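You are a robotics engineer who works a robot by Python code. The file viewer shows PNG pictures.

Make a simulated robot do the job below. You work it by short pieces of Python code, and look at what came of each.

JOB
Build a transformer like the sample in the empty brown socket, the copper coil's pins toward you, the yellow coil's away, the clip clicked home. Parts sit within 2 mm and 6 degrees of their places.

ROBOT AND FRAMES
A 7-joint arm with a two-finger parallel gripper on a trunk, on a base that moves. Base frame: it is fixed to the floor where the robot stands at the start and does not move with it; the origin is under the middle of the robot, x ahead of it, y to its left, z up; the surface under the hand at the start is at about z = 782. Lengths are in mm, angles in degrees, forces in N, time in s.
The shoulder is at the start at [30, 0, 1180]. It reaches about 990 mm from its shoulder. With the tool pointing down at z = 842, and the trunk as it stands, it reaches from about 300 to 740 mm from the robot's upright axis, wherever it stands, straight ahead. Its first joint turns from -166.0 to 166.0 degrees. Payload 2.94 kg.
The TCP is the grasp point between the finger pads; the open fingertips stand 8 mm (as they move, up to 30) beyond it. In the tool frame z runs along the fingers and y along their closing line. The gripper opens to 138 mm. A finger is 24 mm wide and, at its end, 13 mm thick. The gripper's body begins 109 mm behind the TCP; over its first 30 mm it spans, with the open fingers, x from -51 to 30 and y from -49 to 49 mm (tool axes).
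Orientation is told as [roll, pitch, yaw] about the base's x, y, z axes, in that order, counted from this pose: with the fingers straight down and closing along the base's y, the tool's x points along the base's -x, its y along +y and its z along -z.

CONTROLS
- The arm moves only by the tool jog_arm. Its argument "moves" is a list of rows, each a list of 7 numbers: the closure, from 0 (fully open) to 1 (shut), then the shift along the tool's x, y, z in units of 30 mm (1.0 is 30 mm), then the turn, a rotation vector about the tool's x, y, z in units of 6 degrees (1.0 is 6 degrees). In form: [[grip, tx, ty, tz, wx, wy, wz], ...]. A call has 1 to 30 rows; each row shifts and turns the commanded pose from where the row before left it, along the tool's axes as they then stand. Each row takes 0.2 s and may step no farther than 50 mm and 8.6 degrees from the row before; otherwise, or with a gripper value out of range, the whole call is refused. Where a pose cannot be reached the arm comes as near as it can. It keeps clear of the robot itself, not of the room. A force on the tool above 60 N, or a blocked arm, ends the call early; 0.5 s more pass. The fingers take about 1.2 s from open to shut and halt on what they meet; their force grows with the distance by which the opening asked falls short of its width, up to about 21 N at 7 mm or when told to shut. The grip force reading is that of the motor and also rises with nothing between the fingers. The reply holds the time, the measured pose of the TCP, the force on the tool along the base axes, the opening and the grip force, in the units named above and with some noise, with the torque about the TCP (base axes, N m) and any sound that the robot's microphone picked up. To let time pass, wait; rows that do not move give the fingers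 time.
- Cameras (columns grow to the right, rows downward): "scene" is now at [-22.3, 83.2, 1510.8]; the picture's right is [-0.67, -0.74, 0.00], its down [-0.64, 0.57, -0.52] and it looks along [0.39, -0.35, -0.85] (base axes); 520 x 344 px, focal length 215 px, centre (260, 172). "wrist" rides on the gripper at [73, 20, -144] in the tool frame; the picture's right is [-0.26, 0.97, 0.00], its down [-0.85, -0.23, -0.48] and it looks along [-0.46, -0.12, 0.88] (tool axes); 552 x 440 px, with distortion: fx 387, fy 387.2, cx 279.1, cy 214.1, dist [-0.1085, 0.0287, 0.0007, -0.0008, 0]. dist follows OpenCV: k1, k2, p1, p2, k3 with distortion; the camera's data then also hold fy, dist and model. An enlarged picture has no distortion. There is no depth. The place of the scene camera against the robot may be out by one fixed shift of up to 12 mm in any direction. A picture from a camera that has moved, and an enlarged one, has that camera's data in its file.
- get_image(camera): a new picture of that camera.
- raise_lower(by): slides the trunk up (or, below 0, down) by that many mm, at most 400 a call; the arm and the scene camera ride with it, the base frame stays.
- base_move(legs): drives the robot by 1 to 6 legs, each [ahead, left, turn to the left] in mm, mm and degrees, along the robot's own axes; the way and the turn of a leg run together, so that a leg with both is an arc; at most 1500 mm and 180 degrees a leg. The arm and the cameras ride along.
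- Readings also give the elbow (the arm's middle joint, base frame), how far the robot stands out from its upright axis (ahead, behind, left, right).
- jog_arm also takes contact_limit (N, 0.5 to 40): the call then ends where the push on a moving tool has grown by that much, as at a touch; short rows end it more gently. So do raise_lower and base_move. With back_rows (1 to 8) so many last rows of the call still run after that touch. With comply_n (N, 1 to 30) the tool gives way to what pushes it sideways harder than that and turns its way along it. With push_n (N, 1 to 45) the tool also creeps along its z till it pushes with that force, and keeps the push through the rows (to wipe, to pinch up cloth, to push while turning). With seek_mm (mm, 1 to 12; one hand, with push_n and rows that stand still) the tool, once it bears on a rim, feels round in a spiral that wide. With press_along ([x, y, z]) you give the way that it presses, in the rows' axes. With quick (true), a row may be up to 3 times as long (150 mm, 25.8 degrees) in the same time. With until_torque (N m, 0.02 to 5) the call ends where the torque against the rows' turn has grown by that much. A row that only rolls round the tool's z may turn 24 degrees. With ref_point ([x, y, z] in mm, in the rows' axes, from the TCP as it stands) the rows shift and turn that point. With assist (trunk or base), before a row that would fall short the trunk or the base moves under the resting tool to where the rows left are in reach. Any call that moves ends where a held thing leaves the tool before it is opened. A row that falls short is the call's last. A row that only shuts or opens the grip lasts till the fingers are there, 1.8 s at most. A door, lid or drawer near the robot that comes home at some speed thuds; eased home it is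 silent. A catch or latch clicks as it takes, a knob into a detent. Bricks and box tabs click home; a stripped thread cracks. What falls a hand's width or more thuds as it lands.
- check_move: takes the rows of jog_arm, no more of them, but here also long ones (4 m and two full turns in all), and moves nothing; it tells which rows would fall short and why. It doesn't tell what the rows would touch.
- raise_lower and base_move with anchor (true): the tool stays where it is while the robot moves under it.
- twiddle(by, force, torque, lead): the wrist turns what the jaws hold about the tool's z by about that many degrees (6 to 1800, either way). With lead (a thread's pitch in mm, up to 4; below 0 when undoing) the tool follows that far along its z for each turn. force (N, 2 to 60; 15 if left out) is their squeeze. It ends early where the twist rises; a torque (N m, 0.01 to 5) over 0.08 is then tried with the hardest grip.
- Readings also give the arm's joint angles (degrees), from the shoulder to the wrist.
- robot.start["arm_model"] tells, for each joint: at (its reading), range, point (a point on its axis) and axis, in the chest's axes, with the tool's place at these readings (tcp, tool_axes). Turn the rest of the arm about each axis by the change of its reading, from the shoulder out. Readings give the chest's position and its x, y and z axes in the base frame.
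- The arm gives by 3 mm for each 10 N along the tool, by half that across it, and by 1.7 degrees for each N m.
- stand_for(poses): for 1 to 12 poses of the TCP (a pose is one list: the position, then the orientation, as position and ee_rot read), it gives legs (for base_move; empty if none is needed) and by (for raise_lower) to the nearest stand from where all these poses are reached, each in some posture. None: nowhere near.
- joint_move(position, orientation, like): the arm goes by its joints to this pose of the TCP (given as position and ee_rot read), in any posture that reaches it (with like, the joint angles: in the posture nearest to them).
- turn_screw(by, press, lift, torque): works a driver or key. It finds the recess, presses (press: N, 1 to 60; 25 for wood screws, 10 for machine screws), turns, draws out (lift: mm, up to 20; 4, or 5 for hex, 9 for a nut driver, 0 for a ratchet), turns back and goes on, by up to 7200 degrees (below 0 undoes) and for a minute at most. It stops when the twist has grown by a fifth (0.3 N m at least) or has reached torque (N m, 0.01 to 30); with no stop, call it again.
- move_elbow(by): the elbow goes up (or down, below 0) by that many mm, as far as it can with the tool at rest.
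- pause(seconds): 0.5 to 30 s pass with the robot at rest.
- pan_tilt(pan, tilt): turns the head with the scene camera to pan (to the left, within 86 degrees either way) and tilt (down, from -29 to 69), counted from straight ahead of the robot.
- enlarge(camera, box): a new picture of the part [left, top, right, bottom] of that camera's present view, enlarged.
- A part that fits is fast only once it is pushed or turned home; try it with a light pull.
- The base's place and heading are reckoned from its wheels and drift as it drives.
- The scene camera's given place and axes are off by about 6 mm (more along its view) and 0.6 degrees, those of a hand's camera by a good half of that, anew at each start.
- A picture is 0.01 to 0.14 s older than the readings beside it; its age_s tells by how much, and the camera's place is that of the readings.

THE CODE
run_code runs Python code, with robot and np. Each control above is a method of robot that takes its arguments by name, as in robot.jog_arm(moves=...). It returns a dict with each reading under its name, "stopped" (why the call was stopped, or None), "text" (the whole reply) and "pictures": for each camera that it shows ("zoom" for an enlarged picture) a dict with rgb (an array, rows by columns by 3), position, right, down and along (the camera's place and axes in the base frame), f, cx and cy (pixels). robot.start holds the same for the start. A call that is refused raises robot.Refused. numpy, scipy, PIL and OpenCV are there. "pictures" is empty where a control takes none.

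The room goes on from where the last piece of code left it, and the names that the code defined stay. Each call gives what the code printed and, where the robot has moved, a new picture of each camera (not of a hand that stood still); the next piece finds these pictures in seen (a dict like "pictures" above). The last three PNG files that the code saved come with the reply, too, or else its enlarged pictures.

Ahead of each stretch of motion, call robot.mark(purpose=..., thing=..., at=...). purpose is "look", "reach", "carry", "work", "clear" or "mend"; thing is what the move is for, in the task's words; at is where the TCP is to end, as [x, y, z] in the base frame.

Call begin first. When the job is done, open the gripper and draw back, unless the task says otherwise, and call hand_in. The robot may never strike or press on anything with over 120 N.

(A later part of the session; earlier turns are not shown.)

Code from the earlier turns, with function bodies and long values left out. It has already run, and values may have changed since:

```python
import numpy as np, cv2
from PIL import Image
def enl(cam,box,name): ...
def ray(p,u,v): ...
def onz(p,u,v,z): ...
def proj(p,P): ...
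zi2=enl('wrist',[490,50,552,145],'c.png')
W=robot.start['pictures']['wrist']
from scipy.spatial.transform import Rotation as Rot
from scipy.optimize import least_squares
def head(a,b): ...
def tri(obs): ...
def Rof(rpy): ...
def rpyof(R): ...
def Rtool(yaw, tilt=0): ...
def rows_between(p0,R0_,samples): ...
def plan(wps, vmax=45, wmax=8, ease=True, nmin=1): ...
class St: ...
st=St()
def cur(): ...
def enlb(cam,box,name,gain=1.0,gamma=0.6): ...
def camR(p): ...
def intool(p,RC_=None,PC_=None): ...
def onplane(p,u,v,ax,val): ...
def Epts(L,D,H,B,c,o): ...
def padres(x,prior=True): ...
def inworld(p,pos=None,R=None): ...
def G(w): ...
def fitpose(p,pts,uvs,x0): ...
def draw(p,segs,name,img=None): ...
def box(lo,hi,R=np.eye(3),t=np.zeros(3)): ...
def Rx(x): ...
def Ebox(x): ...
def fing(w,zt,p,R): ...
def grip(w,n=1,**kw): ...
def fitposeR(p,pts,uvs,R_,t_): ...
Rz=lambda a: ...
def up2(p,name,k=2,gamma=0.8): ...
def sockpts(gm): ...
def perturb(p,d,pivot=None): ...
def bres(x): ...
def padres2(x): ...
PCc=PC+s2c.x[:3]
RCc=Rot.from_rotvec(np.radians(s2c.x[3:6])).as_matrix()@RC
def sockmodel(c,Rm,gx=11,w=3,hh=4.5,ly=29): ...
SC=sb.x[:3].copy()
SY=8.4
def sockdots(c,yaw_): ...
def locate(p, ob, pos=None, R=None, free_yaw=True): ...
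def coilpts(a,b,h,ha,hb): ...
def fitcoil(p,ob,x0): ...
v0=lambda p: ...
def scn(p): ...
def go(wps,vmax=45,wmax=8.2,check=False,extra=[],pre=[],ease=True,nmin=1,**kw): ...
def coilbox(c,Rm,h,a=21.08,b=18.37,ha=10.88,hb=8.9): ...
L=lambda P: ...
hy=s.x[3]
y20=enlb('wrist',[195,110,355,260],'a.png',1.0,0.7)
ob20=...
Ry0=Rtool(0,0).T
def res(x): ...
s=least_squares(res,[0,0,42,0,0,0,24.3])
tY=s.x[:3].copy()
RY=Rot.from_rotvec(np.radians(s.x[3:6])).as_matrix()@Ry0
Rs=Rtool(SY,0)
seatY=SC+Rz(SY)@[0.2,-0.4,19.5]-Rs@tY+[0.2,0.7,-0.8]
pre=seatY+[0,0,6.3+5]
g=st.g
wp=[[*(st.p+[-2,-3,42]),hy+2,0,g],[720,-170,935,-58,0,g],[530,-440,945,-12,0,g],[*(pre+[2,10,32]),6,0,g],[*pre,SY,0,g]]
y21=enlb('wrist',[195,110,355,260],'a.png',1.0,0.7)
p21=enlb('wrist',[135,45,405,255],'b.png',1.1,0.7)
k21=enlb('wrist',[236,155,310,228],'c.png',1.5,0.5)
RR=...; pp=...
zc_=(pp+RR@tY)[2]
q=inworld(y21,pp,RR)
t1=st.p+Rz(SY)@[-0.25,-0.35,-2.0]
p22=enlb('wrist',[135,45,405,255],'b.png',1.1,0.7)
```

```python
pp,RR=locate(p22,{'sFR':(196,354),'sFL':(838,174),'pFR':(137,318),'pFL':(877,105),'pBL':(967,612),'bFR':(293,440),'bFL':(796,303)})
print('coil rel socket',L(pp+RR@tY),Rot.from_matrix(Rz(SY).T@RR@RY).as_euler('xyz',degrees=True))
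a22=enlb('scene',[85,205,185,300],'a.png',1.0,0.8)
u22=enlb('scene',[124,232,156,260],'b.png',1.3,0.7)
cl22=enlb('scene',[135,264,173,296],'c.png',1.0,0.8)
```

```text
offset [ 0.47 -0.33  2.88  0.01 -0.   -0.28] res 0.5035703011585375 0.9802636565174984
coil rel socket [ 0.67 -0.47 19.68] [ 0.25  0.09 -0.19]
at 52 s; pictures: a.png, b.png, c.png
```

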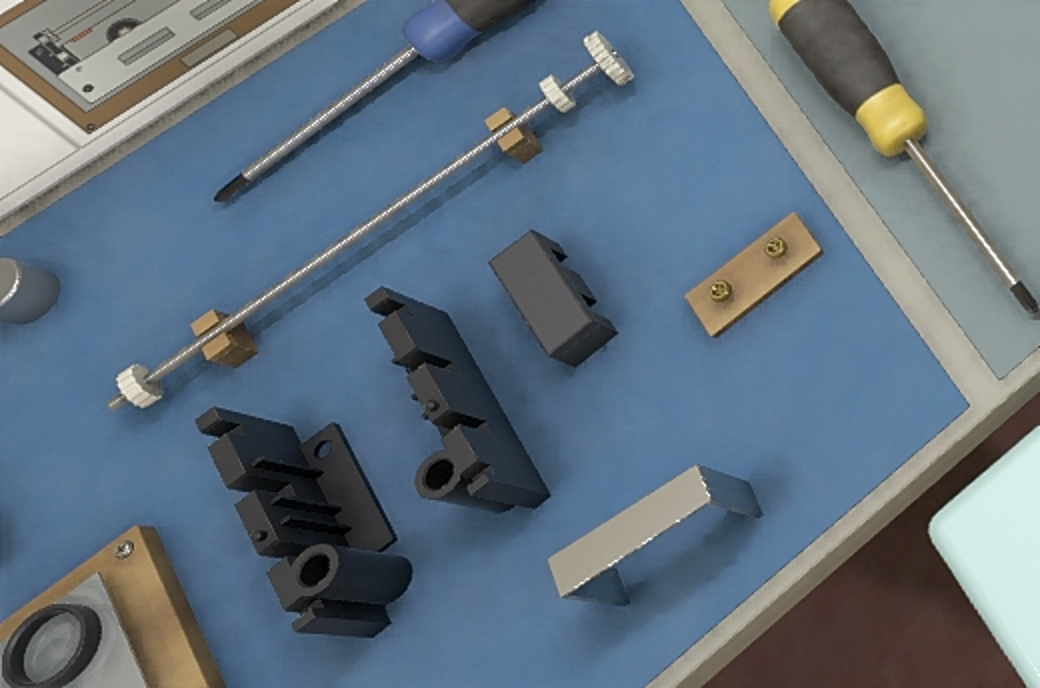

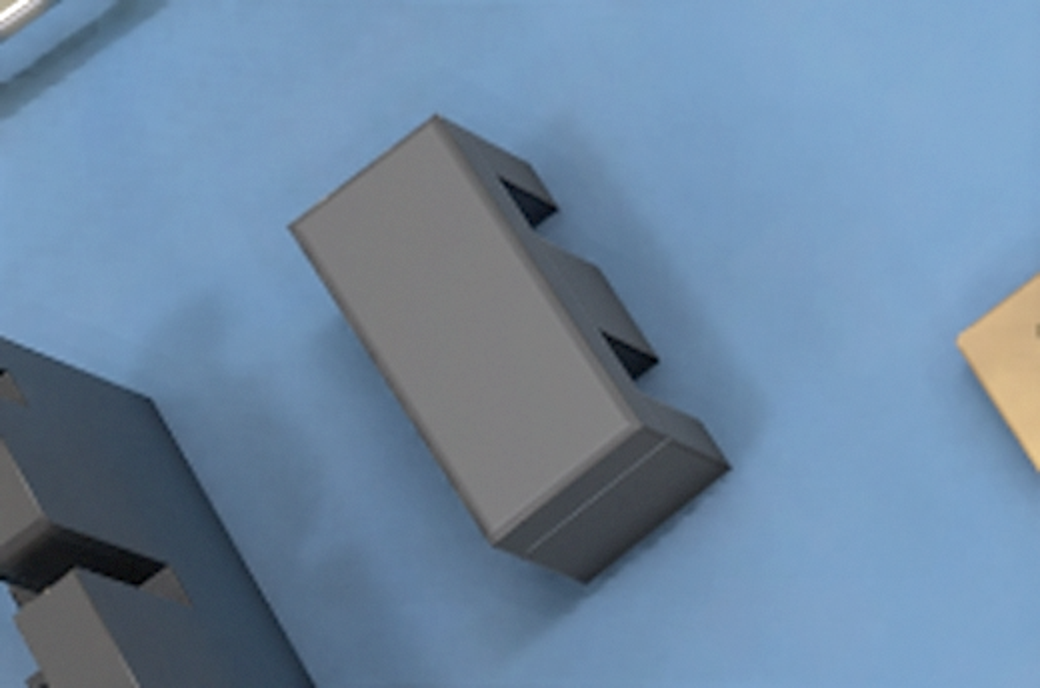

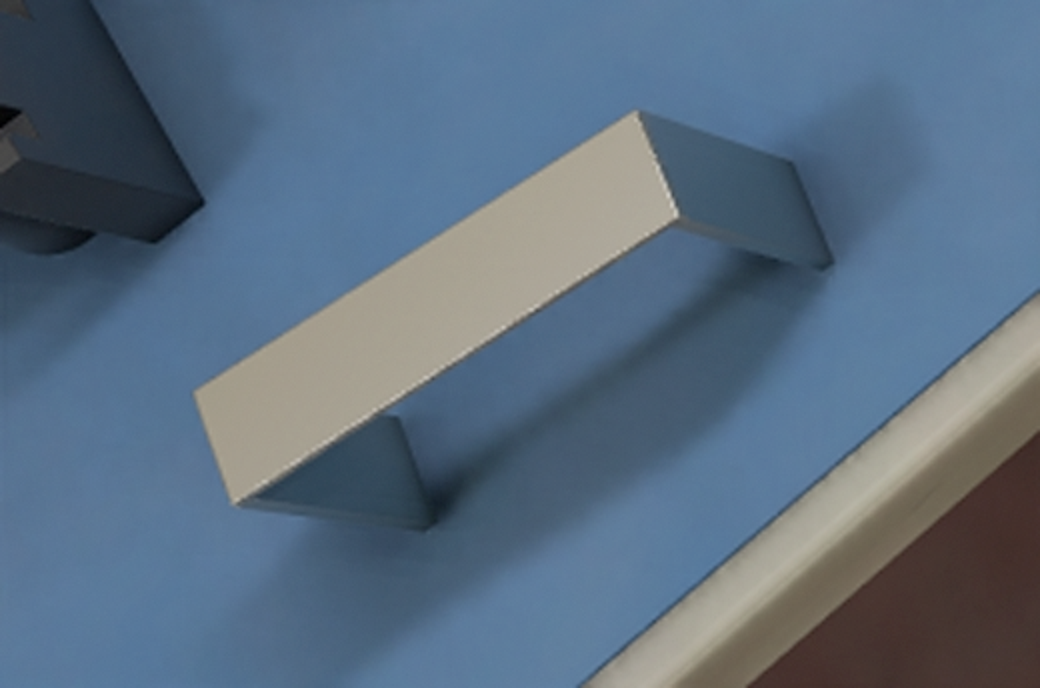

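```python
MZ=781.0
P=[onz(scn(u22),*uv,MZ+25.8) for uv in [(288,226),(437,113),(643,425),(494,546)]];print(np.mean(P,0),head(P[3],P[0]),head(P[2],P[1]),head(P[1],P[0]))
P2=[onz(v0(zi2),*uv,MZ+25.8) for uv in [(364,147),(464,104),(488,328),(396,365)]];print(np.mean(P2,0),head(P2[0],P2[3]),head(P2[1],P2[2]))
for h in [52,54,56]:
    T=[onz(scn(cl22),*uv,MZ+h) for uv in [(192,393),(638,109),(680,216),(234,505)]]
    B=[onz(scn(cl22),*uv,MZ) for uv in [(401,418),(794,163),(835,266),(431,530)]]
    print(h,np.mean(T,0),np.mean(B,0),head(T[1],T[0]),head(T[3],T[0]),head(B[2],B[3]))
print('black part base',[onz(scn(a22),*uv,MZ) for uv in [(445,312),(550,496)]],'shaft',[onz(scn(a22),*uv,MZ+15) for uv in [(515,125),(400,207)]],onz(scn(a22),525,163,MZ))
```

```text
[455.92  62.   806.8 ] (np.float64(10.267289209745769), np.float64(55.520387207309035)) (np.float64(10.10938899632608), np.float64(55.20485831513788)) (np.float64(99.95994355722408), np.float64(21.07302680271634))
[455.82  63.49 806.8 ] (np.float64(10.267940461897032), np.float64(55.2558062450616)) (np.float64(9.746308141766658), np.float64(55.275639801946355))
52 [332.66  51.87 833.  ] [330.9   50.06 781.  ] (np.float64(90.24327464886487), np.float64(60.82736538659687)) (np.float64(1.6389295266648936), np.float64(15.937899673191215)) (np.float64(90.15668314144389), np.float64(59.23038422386808))
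54 [331.99  51.19 835.  ] [330.9   50.06 781.  ] (np.float64(90.24327464886484), np.float64(60.64774363372351)) (np.float64(1.6389295266650081), np.float64(15.890835437246984)) (np.float64(90.15668314144389), np.float64(59.23038422386808))
56 [331.33  50.52 837.  ] [330.9   50.06 781.  ] (np.float64(90.24327464886487), np.float64(60.468121880850155)) (np.float64(1.6389295266651176), np.float64(15.843771201302813)) (np.float64(90.15668314144389), np.float64(59.23038422386808))
black part base [array([483.95, 109.4 , 781.  ]), array([381.99,  93.73, 781.  ])] shaft [array([543.81,  51.69, 796.  ]), array([534.86, 107.41, 796.  ])] [531.77  58.21 781.  ]
at 52 s; pictures: none, as the robot has not moved
```

```python
v22=enlb('scene',[200,170,252,220],'a.png',1.0,0.8)
Image.fromarray(W['rgb'][90:230,155:320]).resize((990,840),Image.BICUBIC).save('b.png')
```

```text
at 52 s; pictures: a.png, b.png
```

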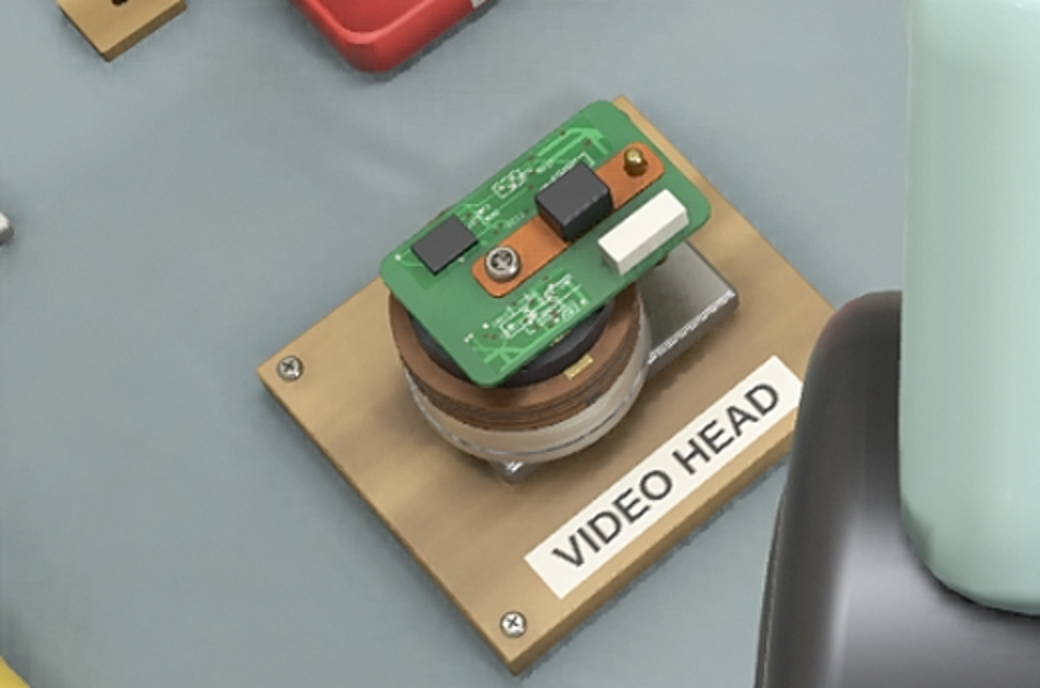

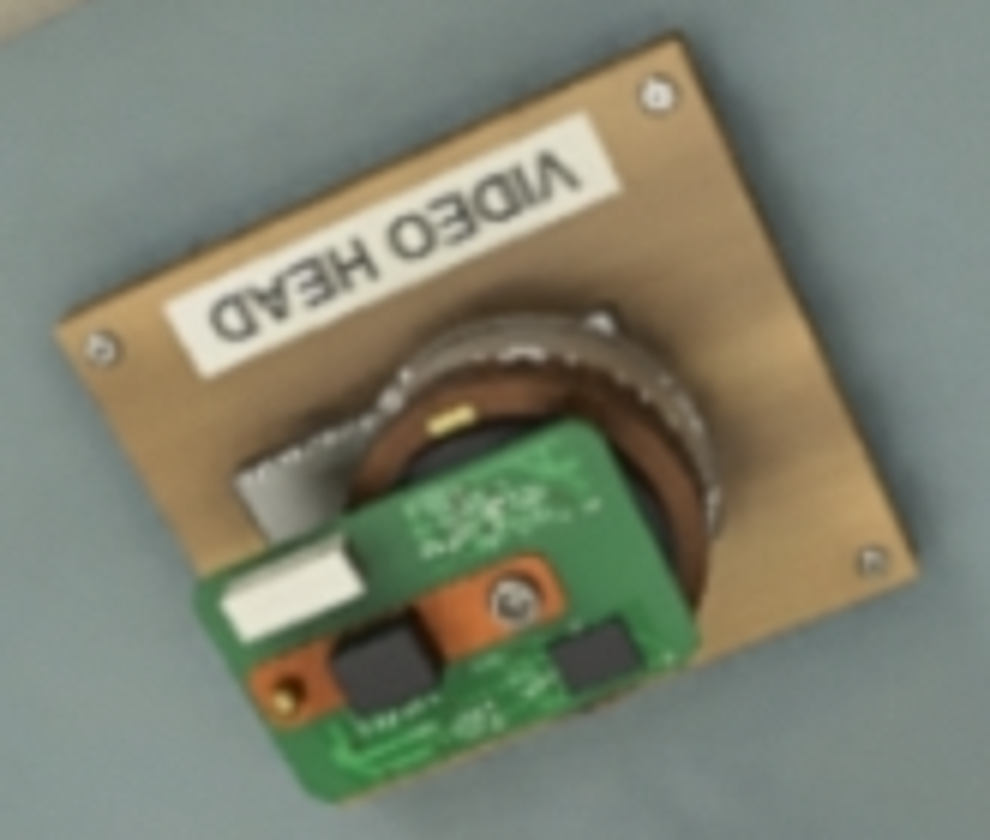

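```python
vh=tri([(scn(v22),503,260),(v0(W),155+513/6-.5,90+600/6-.5)]);print(vh)
st.p=st.p+[0,0,1.6]
u=np.array([455.9,62.7,MZ]);hu=10.1
gu=u+[0,0,25.8-13+29]
zt=max(940,vh[0][2]+15+30+40)
wp=[[*(st.p+[0,1,42]),9,0,G(50)],[475,-440,zt,25,0,G(62)],[480,-130,zt,75,0,G(72)],[*(gu+[0,-14,66]),97,0,G(72)],[*(gu+[0,0,32]),hu+90,0,G(72)]]
go(wp,check=True)
if vh[0][2]<880:
    robot.mark(purpose='clear',thing='yellow coil',at=[float(v) for v in wp[0][:3]])
    r=grip(49)
    robot.mark(purpose='reach',thing='upper E core',at=[float(v) for v in gu])
    r=go(wp)
    pose23=(st.p.copy(),st.R.copy())
    u23=enlb('wrist',[195,100,355,240],'a.png',1.5,0.7)
    k23=enlb('scene',[270,136,310,176],'c.png',1,0.8)
```

```text
(array([ 449.58, -258.69,  856.3 ]), [0.85, 0.85])
17 every row is in reach
t: 52.3
position: [465.1, -554.8, 859.7]
ee_rot: [-0.1, 0.1, 8.7]
force: [0.3, 0.8, -0.6]
mean force: [0.2, -0.01, -0.43]
wrist_torque: [0.0, 0.0, -0.01]
width: 48.6
finger_force: 0.0
joint angles: [45.0, 38.9, -10.1, 118.7, 15.5, 23.6, -68.1]
elbow: [372.8, -407.9, 1437.2]
joints allow a turn about the tool's z of: [280.0, -170.0]
trunk travel left (down, up): [-400.0, 54.0]
robot x, y, heading: [143.4, -258.6, 7.6]
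stands out: [329.0, 283.0, 283.0, 388.0]
chest position: [145.6, -257.5, 1179.7]
chest axes: [[0.9909, 0.1349, 0.0], [-0.1349, 0.9909, 0.0], [0.0, 0.0, 1.0]]
head pan, tilt: [-41.9, 58.6]
t: 56.3
position: [456.8, 64.0, 856.3]
ee_rot: [0.2, 0.0, 100.1]
force: [-0.4, 0.3, -0.3]
wrist_torque: [0.04, -0.01, 0.02]
width: 70.9
finger_force: 0.1
joint angles: [-31.8, 40.0, 10.4, 117.3, -16.6, 24.1, -37.4]
joints allow a turn about the tool's z of: [280.0, -180.0]
rows 17 meas-cmd [0.9 1.3 1.5] [-0.04  0.2   0.  ]
at 56 s; pictures: scene, wrist, a.png, c.png
```

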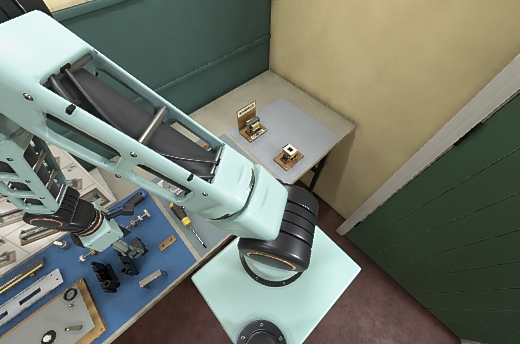

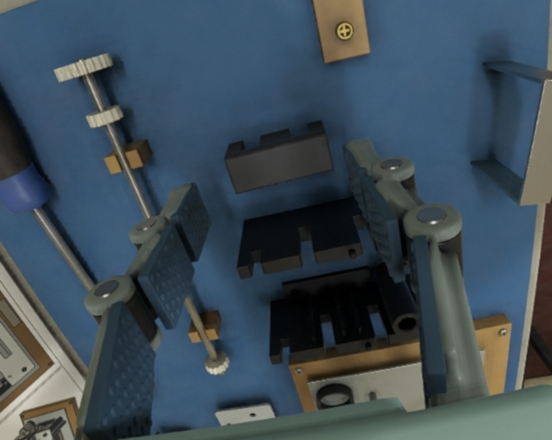

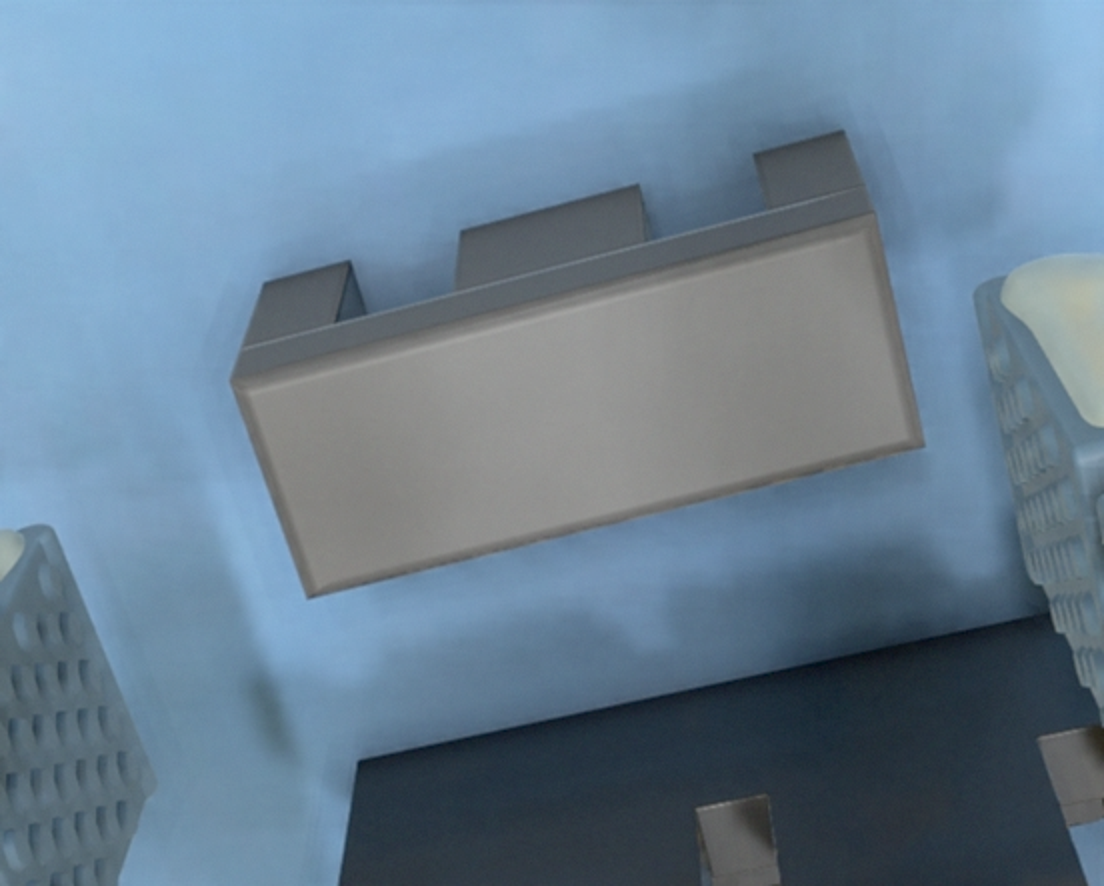

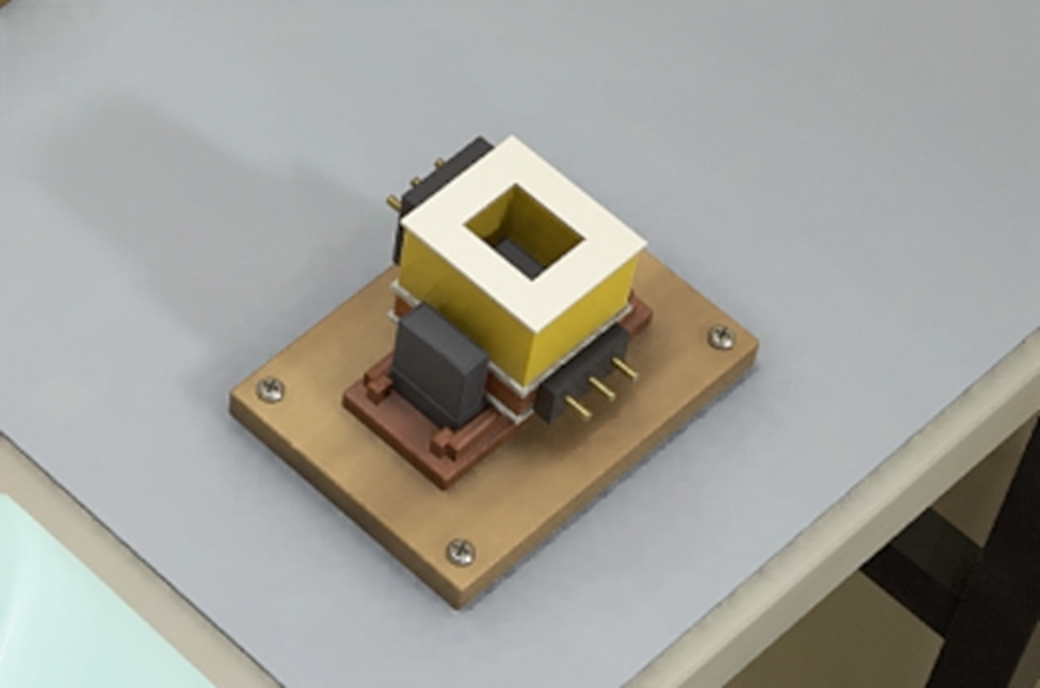

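```python
PU=np.array([(-10.5,-27.5,25.8),(-10.5,27.5,25.8),(10.5,27.5,25.8),(10.5,-27.5,25.8),(-10.5,-27.5,0),(-10.5,-19.05,0),(-10.5,-8.5,0),(-10.5,8.5,0),(-10.5,19.05,0),(-10.5,27.5,0)])
uvu=np.array([(230,381),(877,212),(925,447),(307,599),(263,283),(350,260),(461,230),(640,183),(753,154),(844,129)],float)
xu=fitpose(inworld(u23),PU,uvu,[*u,0,0,100])
cl23=enlb('wrist',[455,45,552,215],'a.png',1.2,0.7)
cl23b=enlb('wrist',[462,140,540,212],'b.png',1.3,0.7)
cl23c=enlb('wrist',[474,45,552,110],'c.png',1.3,0.7)
```

```text
[452.84  59.8  780.75  -0.2    0.1   99.83] res 1.2152678895183726 0.5956240336014366
at 56 s; pictures: a.png, b.png, c.png
```

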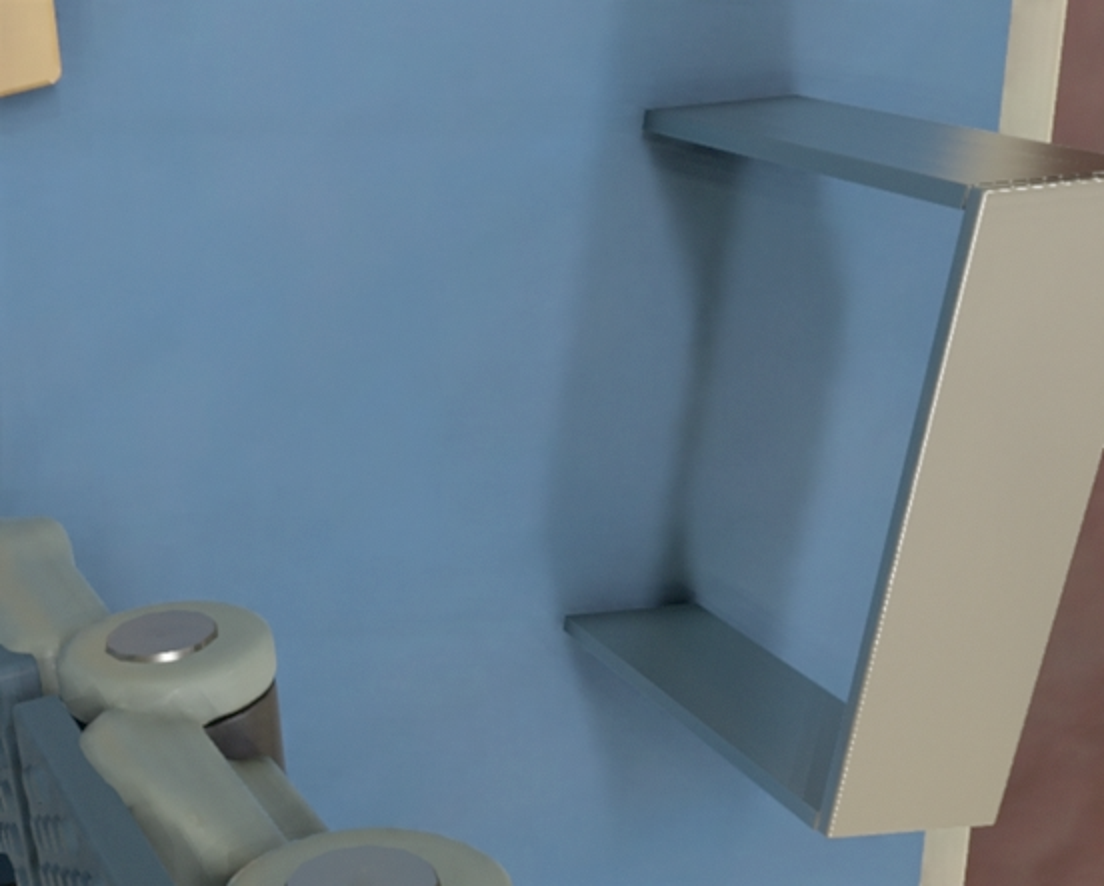

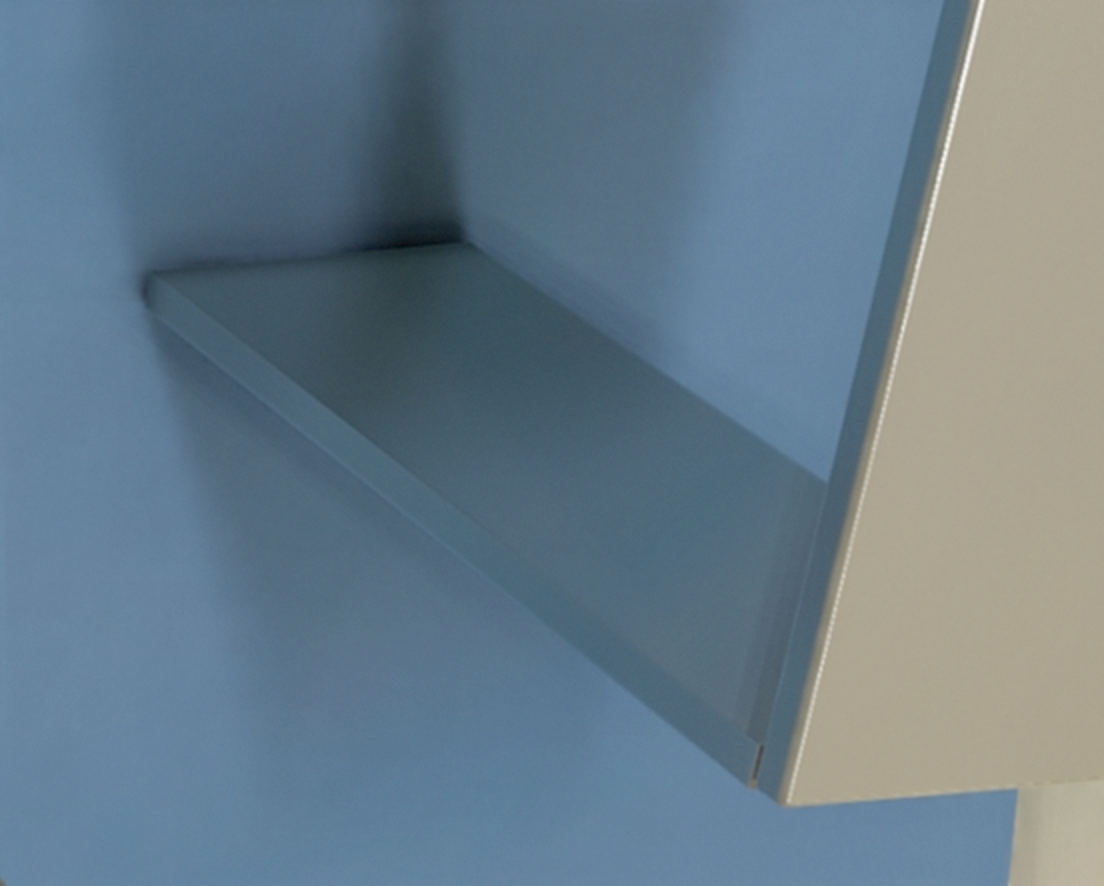

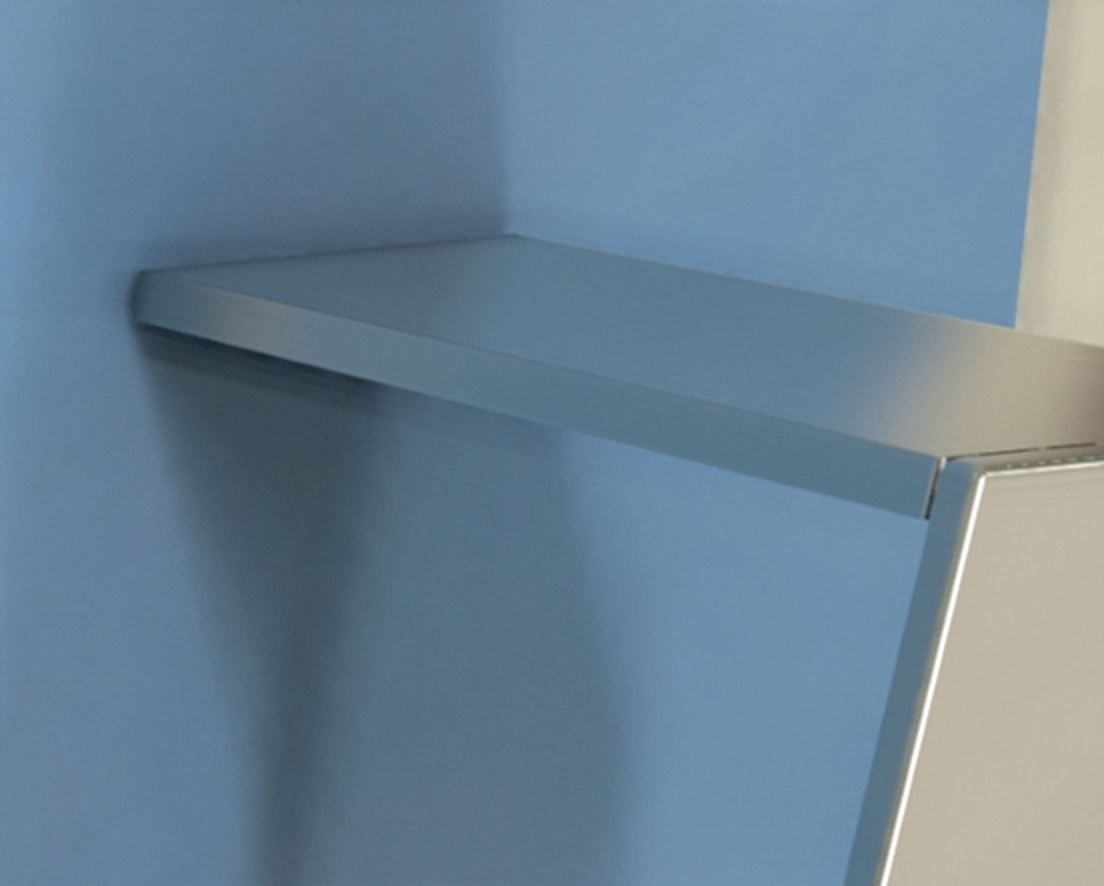

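```python
gu=xu[:3]+[0,0,25.8-13+29]
robot.mark(purpose='reach',thing='upper E core',at=[float(v) for v in gu])
r=go([[*(gu+[0,0,17]),xu[5],0,G(70)],[*gu,xu[5],0,G(70)]],vmax=14)
u24=enlb('wrist',[195,110,355,250],'a.png',1.5,0.7)
def Ubox(c,Rm):
    return box((-10.5,-27.5,18),(10.5,27.5,25.8),Rm,c)+box((-10.5,-27.5,0),(10.5,-19.05,18),Rm,c)+box((-10.5,19.05,0),(10.5,27.5,18),Rm,c)+box((-10.5,-8.5,0),(10.5,8.5,18),Rm,c)
draw(inworld(u24),[((255,0,0),Ubox(xu[:3],Rx(xu)))],'a.png');
```

```text
t: 57.5
position: [453.8, 60.3, 824.6]
ee_rot: [-0.1, -0.1, 99.8]
force: [0.1, 0.0, 0.7]
wrist_torque: [0.01, 0.04, -0.01]
width: 69.8
finger_force: 0.1
joint angles: [-33.4, 44.1, 8.5, 117.4, -17.6, 19.7, -35.9]
joints allow a turn about the tool's z of: [280.0, -180.0]
rows 4 meas-cmd [0.96 0.5  2.05] [ 0.12 -0.08 -0.03]
at 58 s; pictures: scene, wrist, a.png
```

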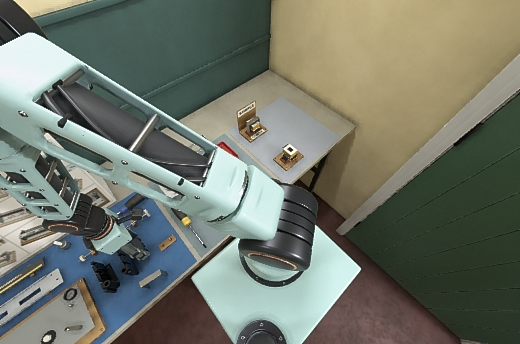

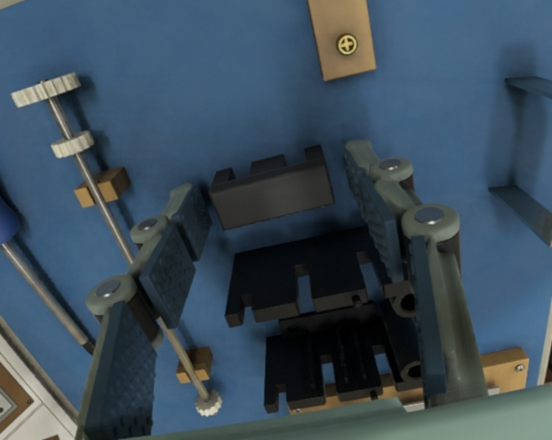

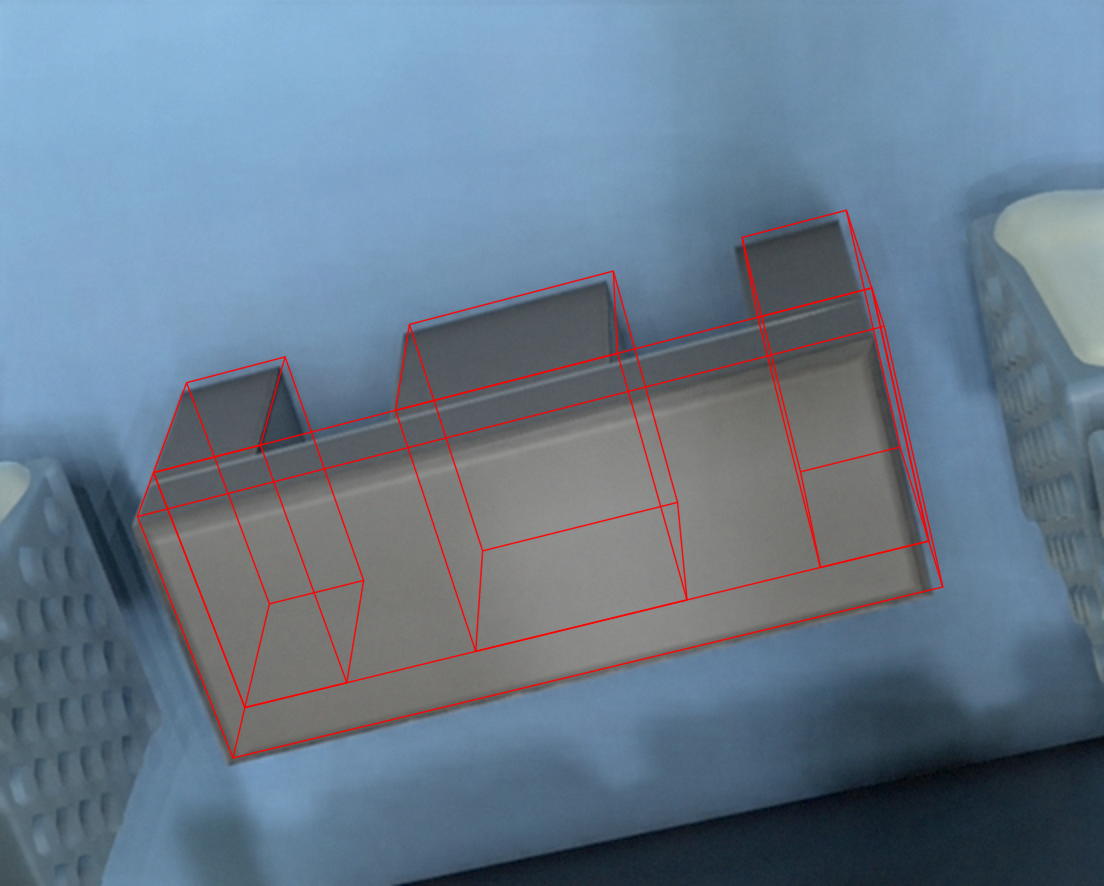

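```python
r=grip(45,2)
u25=enlb('wrist',[195,110,355,250],'a.png',1.5,0.7)
```

```text
t: 58.5
position: [453.9, 60.2, 824.7]
ee_rot: [-0.1, -0.1, 99.8]
force: [0.6, 0.9, -0.2]
mean force: [-0.05, -0.16, 0.31]
wrist_torque: [-0.02, 0.03, -0.02]
width: 54.5
finger_force: 19.3
joint angles: [-33.4, 44.1, 8.5, 117.4, -17.6, 19.6, -35.9]
elbow: [380.6, -68.6, 1415.5]
joints allow a turn about the tool's z of: [280.0, -180.0]
trunk travel left (down, up): [-400.0, 54.0]
robot x, y, heading: [143.4, -258.6, 7.6]
stands out: [399.0, 283.0, 325.0, 283.0]
chest position: [145.7, -257.5, 1179.9]
chest axes: [[0.9909, 0.1349, 0.0], [-0.1349, 0.9909, 0.0], [0.0, 0.0, 1.0]]
head pan, tilt: [-41.9, 58.6]
at 59 s; pictures: scene, wrist, a.png
```

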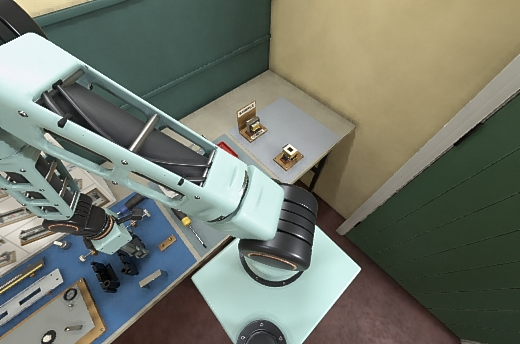

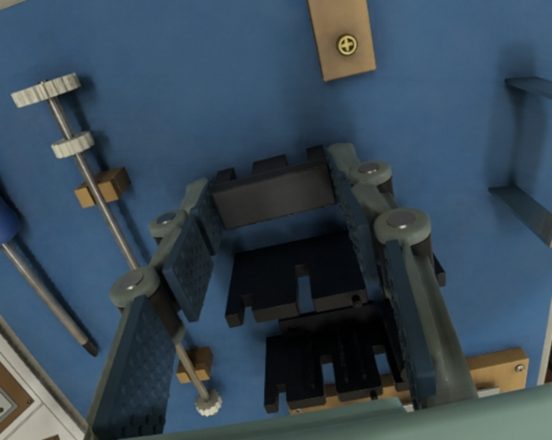

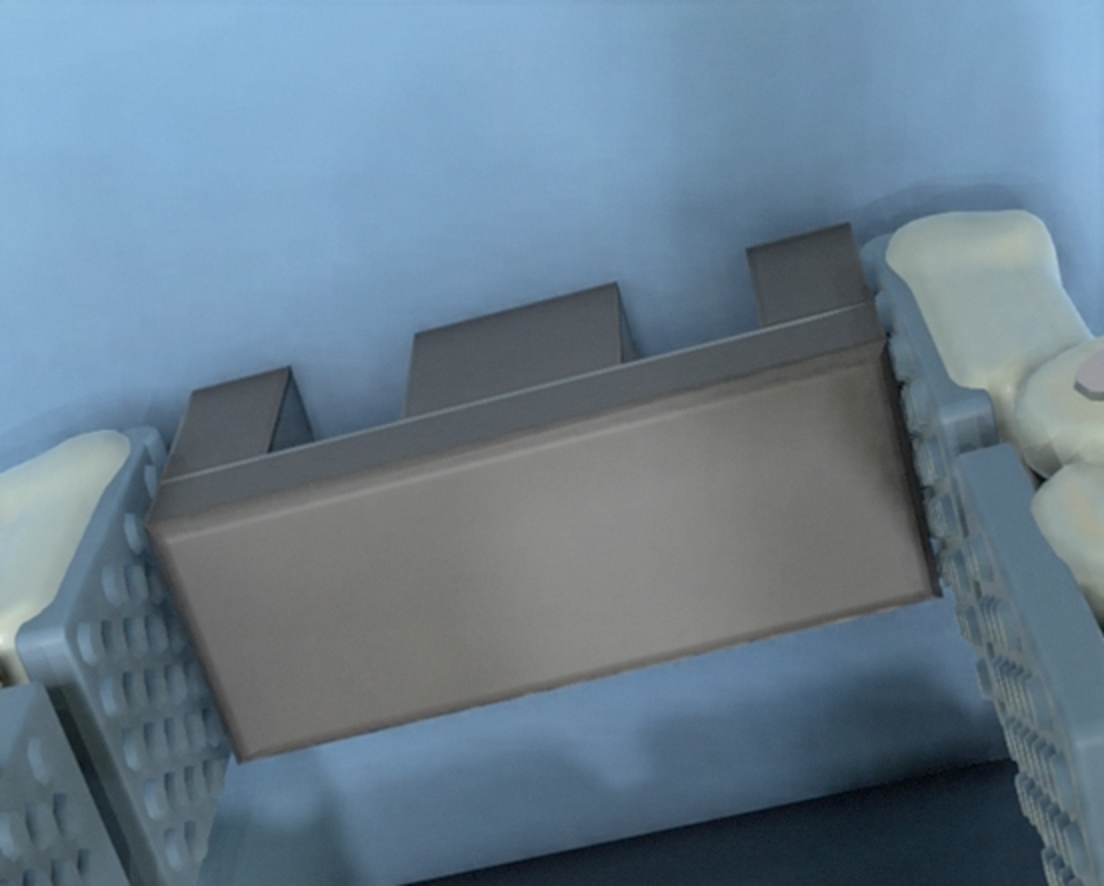

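```python
uvu=np.array([(146,526),(887,338),(943,597),(240,764),(191,393),(290,366),(414,334),(617,281),(746,248),(850,222)],float)
RU,tU=fitposeR(intool(u25,RCc,PCc),PU,uvu,Rtool(0,0).T,[0,0,42])
Rs=Rtool(SY,0); seatU=SC+Rz(SY)@[0.5,-0.45,25.8]-Rs@tU+[-0.4,0.1,-1.2]; pre=seatU+[0,0,18.3+5]; g=st.g
wp=[[*(st.p+[0,-4,50]),99,0,g],[475,-110,950,78,0,g],[478,-420,958,26,0,g],[*(pre+[1,14,32]),10,0,g],[*pre,SY+0.1,0,g]]
go(wp,vmax=42,check=True)
robot.mark(purpose='carry',thing='upper E core',at=[float(v) for v in seatU])
r=go(wp,vmax=42)
pose26=(st.p.copy(),st.R.copy())
u26=enlb('wrist',[195,100,355,240],'a.png',1.0,0.7)
p26=enlb('wrist',[145,35,395,235],'b.png',1.1,0.7)
```

```text
[-1.25 -0.01 42.67  0.33  0.16  0.15] res 1.5732876662661397 0.8337842927914728
19 every row is in reach
t: 62.8
position: [462.1, -554.5, 888.5]
ee_rot: [0.2, -0.3, 8.5]
force: [0.0, -0.3, -0.9]
wrist_torque: [0.0, -0.03, 0.06]
width: 54.5
finger_force: 19.6
joint angles: [44.3, 34.6, -11.9, 119.6, 15.2, 27.2, -68.5]
joints allow a turn about the tool's z of: [280.0, -170.0]
rows 19 meas-cmd [-1.13 -0.41  0.37] [ 0.24 -0.27  0.  ]
at 63 s; pictures: scene, wrist, a.png, b.png
```

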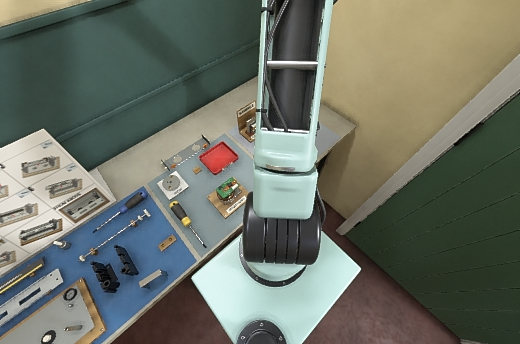

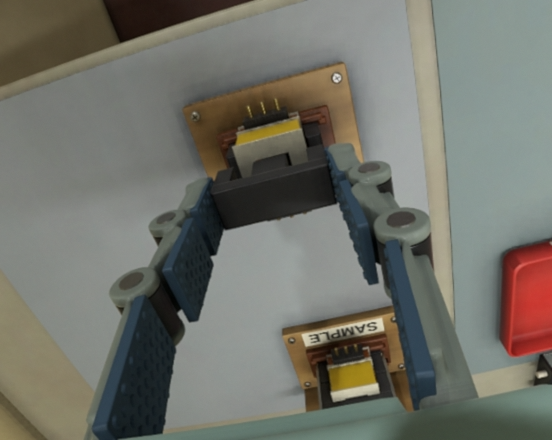

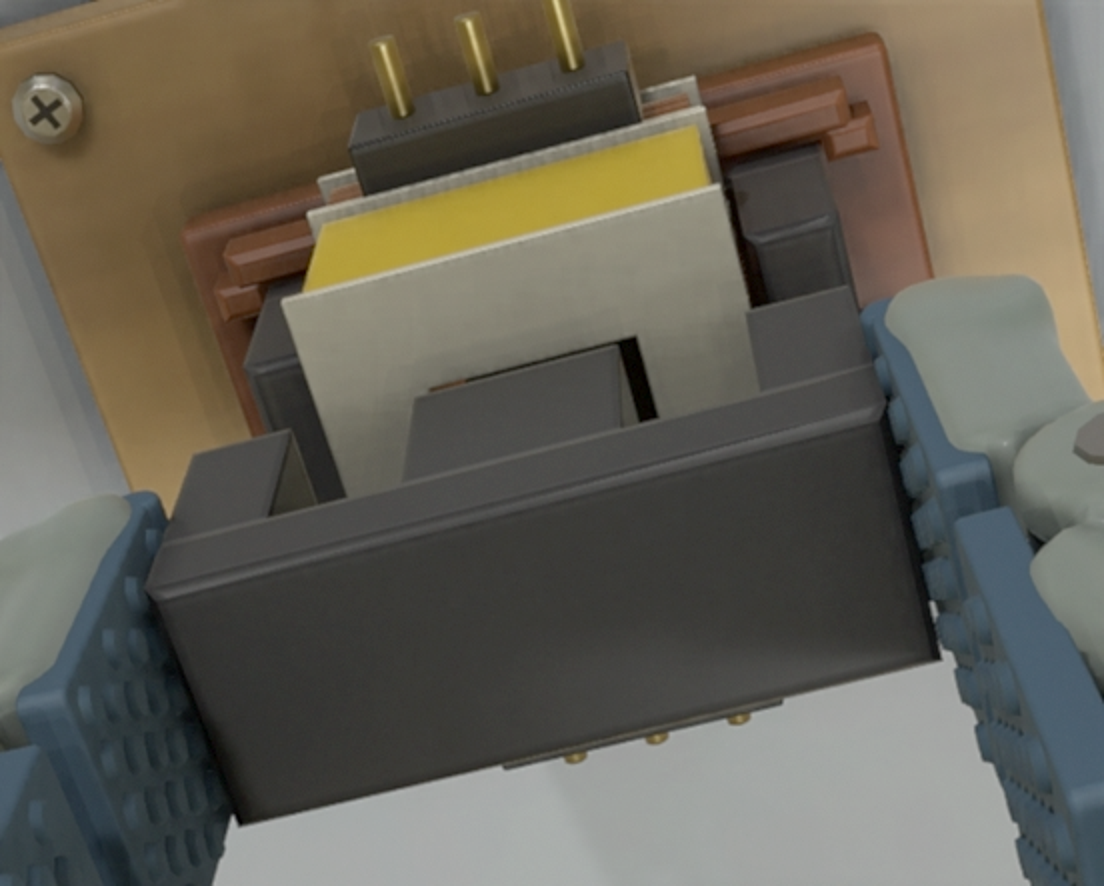

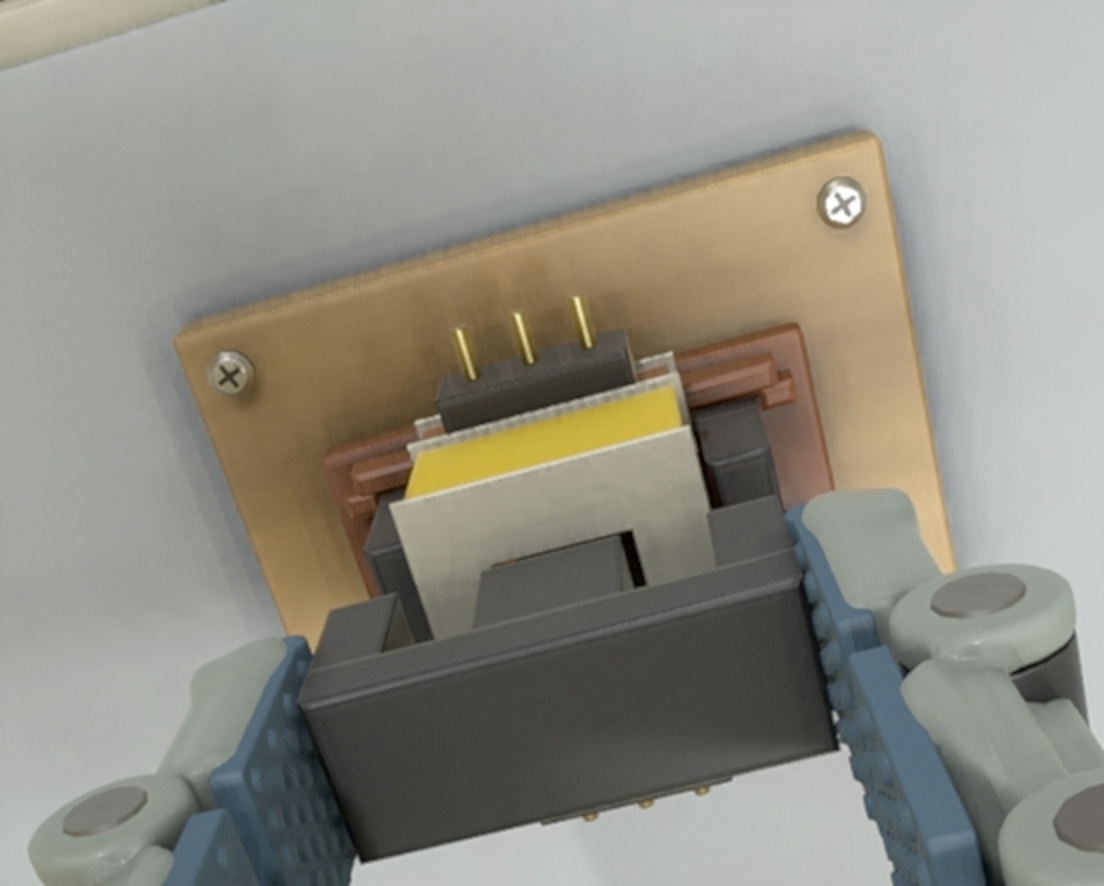

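```python
pp,RR=locate(p26,{'sFR':(229,376),'sFL':(843,205),'pFR':(173,341),'pFL':(882,139),'bFR':(322,458),'bFL':(802,327)})
print('core rel socket',L(pp+RR@tU),Rot.from_matrix(Rz(SY).T@RR@RU).as_euler('xyz',degrees=True))
q=inworld(u26,pp,RR); zc_=(pp+RR@tU)[2]
for h in [43.8,44.3]:
    A,B=L(onz(q,281,301,SC[2]+h)),L(onz(q,721,186,SC[2]+h))
    print(h,'flange',A,B,head(A,B),'hole',L(onz(q,428,390,SC[2]+h)),L(onz(q,637,335,SC[2]+h)))
print('leg',[L(onz(q,*uv,zc_)) for uv in [(192,457),(291,429),(415,398),(618,345),(747,311),(851,286)]])
print('lower legs',L(onz(q,245,366,SC[2]+25.7)),L(onz(q,837,212,SC[2]+25.7)))
```

```text
offset [-0.3  -1.34  0.16  0.01  0.   -0.04] res 0.5380689662690582 1.2260339977109045
core rel socket [-0.38 -1.56 48.06] [-0.32  0.16 -0.09]
43.8 flange [-20.23 -18.84  43.8 ] [-20.09  18.02  43.8 ] (np.float64(89.78022170168329), np.float64(36.864672256554)) hole [-9.74 -9.5  43.8 ] [-9.82  8.45 43.8 ]
44.3 flange [-20.38 -18.74  44.3 ] [-20.24  18.03  44.3 ] (np.float64(89.78022170168332), np.float64(36.767642100516184)) hole [-9.91 -9.42 44.3 ] [-9.99  8.48 44.3 ]
leg [array([-10.71, -29.26,  48.06]), array([-10.91, -20.62,  48.06]), array([-10.83, -10.04,  48.06]), array([-10.87,   7.05,  48.06]), array([-10.93,  17.72,  48.06]), array([-10.77,  26.17,  48.06])]
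lower legs [-10.05 -27.72  25.7 ] [-9.93 27.02 25.7 ]
at 63 s; pictures: none, as the robot has not moved
```

```python
def steps(deltas,yaw=None,g=None,**kw):
    yaw=st.yaw if yaw is None else yaw; g=st.g if g is None else g
    R=Rtool(yaw,st.tilt); P=st.p+np.cumsum(np.array(deltas,float),axis=0)
    r=robot.jog_arm(moves=rows_between(st.p,st.R,[(q,R,g) for q in P]),**kw)
    st.p=P[-1].copy(); st.R=R; st.yaw=yaw; st.g=g; st.r=r
    print('\n'.join(l for l in r['text'].split('\n') if not l.startswith(('trunk','robot x','stands','chest','head','elbow'))))
    print('meas-cmd',np.array(r['position'])-st.p); return r
p_before=st.p.copy()
r=steps([Rz(SY)@[0.9,0.7,-1.5]]+[[0,0,-1.2]]*4+[[0,0,-3]]*5+[[0,0,-1.5]]*2,contact_limit=3)
u27=enlb('wrist',[195,100,355,240],'a.png',1.0,0.7)
p27=enlb('wrist',[135,35,405,245],'b.png',1.1,0.7)
```

```text
t: 65.7
position: [464.3, -553.2, 866.8]
ee_rot: [0.1, -0.3, 8.6]
force: [0.9, -0.4, -0.1]
wrist_torque: [-0.03, 0.02, -0.03]
width: 54.5
finger_force: 19.5
joint angles: [45.0, 37.5, -10.5, 119.3, 16.0, 24.5, -68.9]
joints allow a turn about the tool's z of: [280.0, -170.0]
stopped in row 12: the force on the tool changed by as much as was asked; the commanded pose now lies on the row's line, as far along as the tool got
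meas-cmd [0.28 0.06 2.97]
at 66 s; pictures: scene, wrist, a.png, b.png
```

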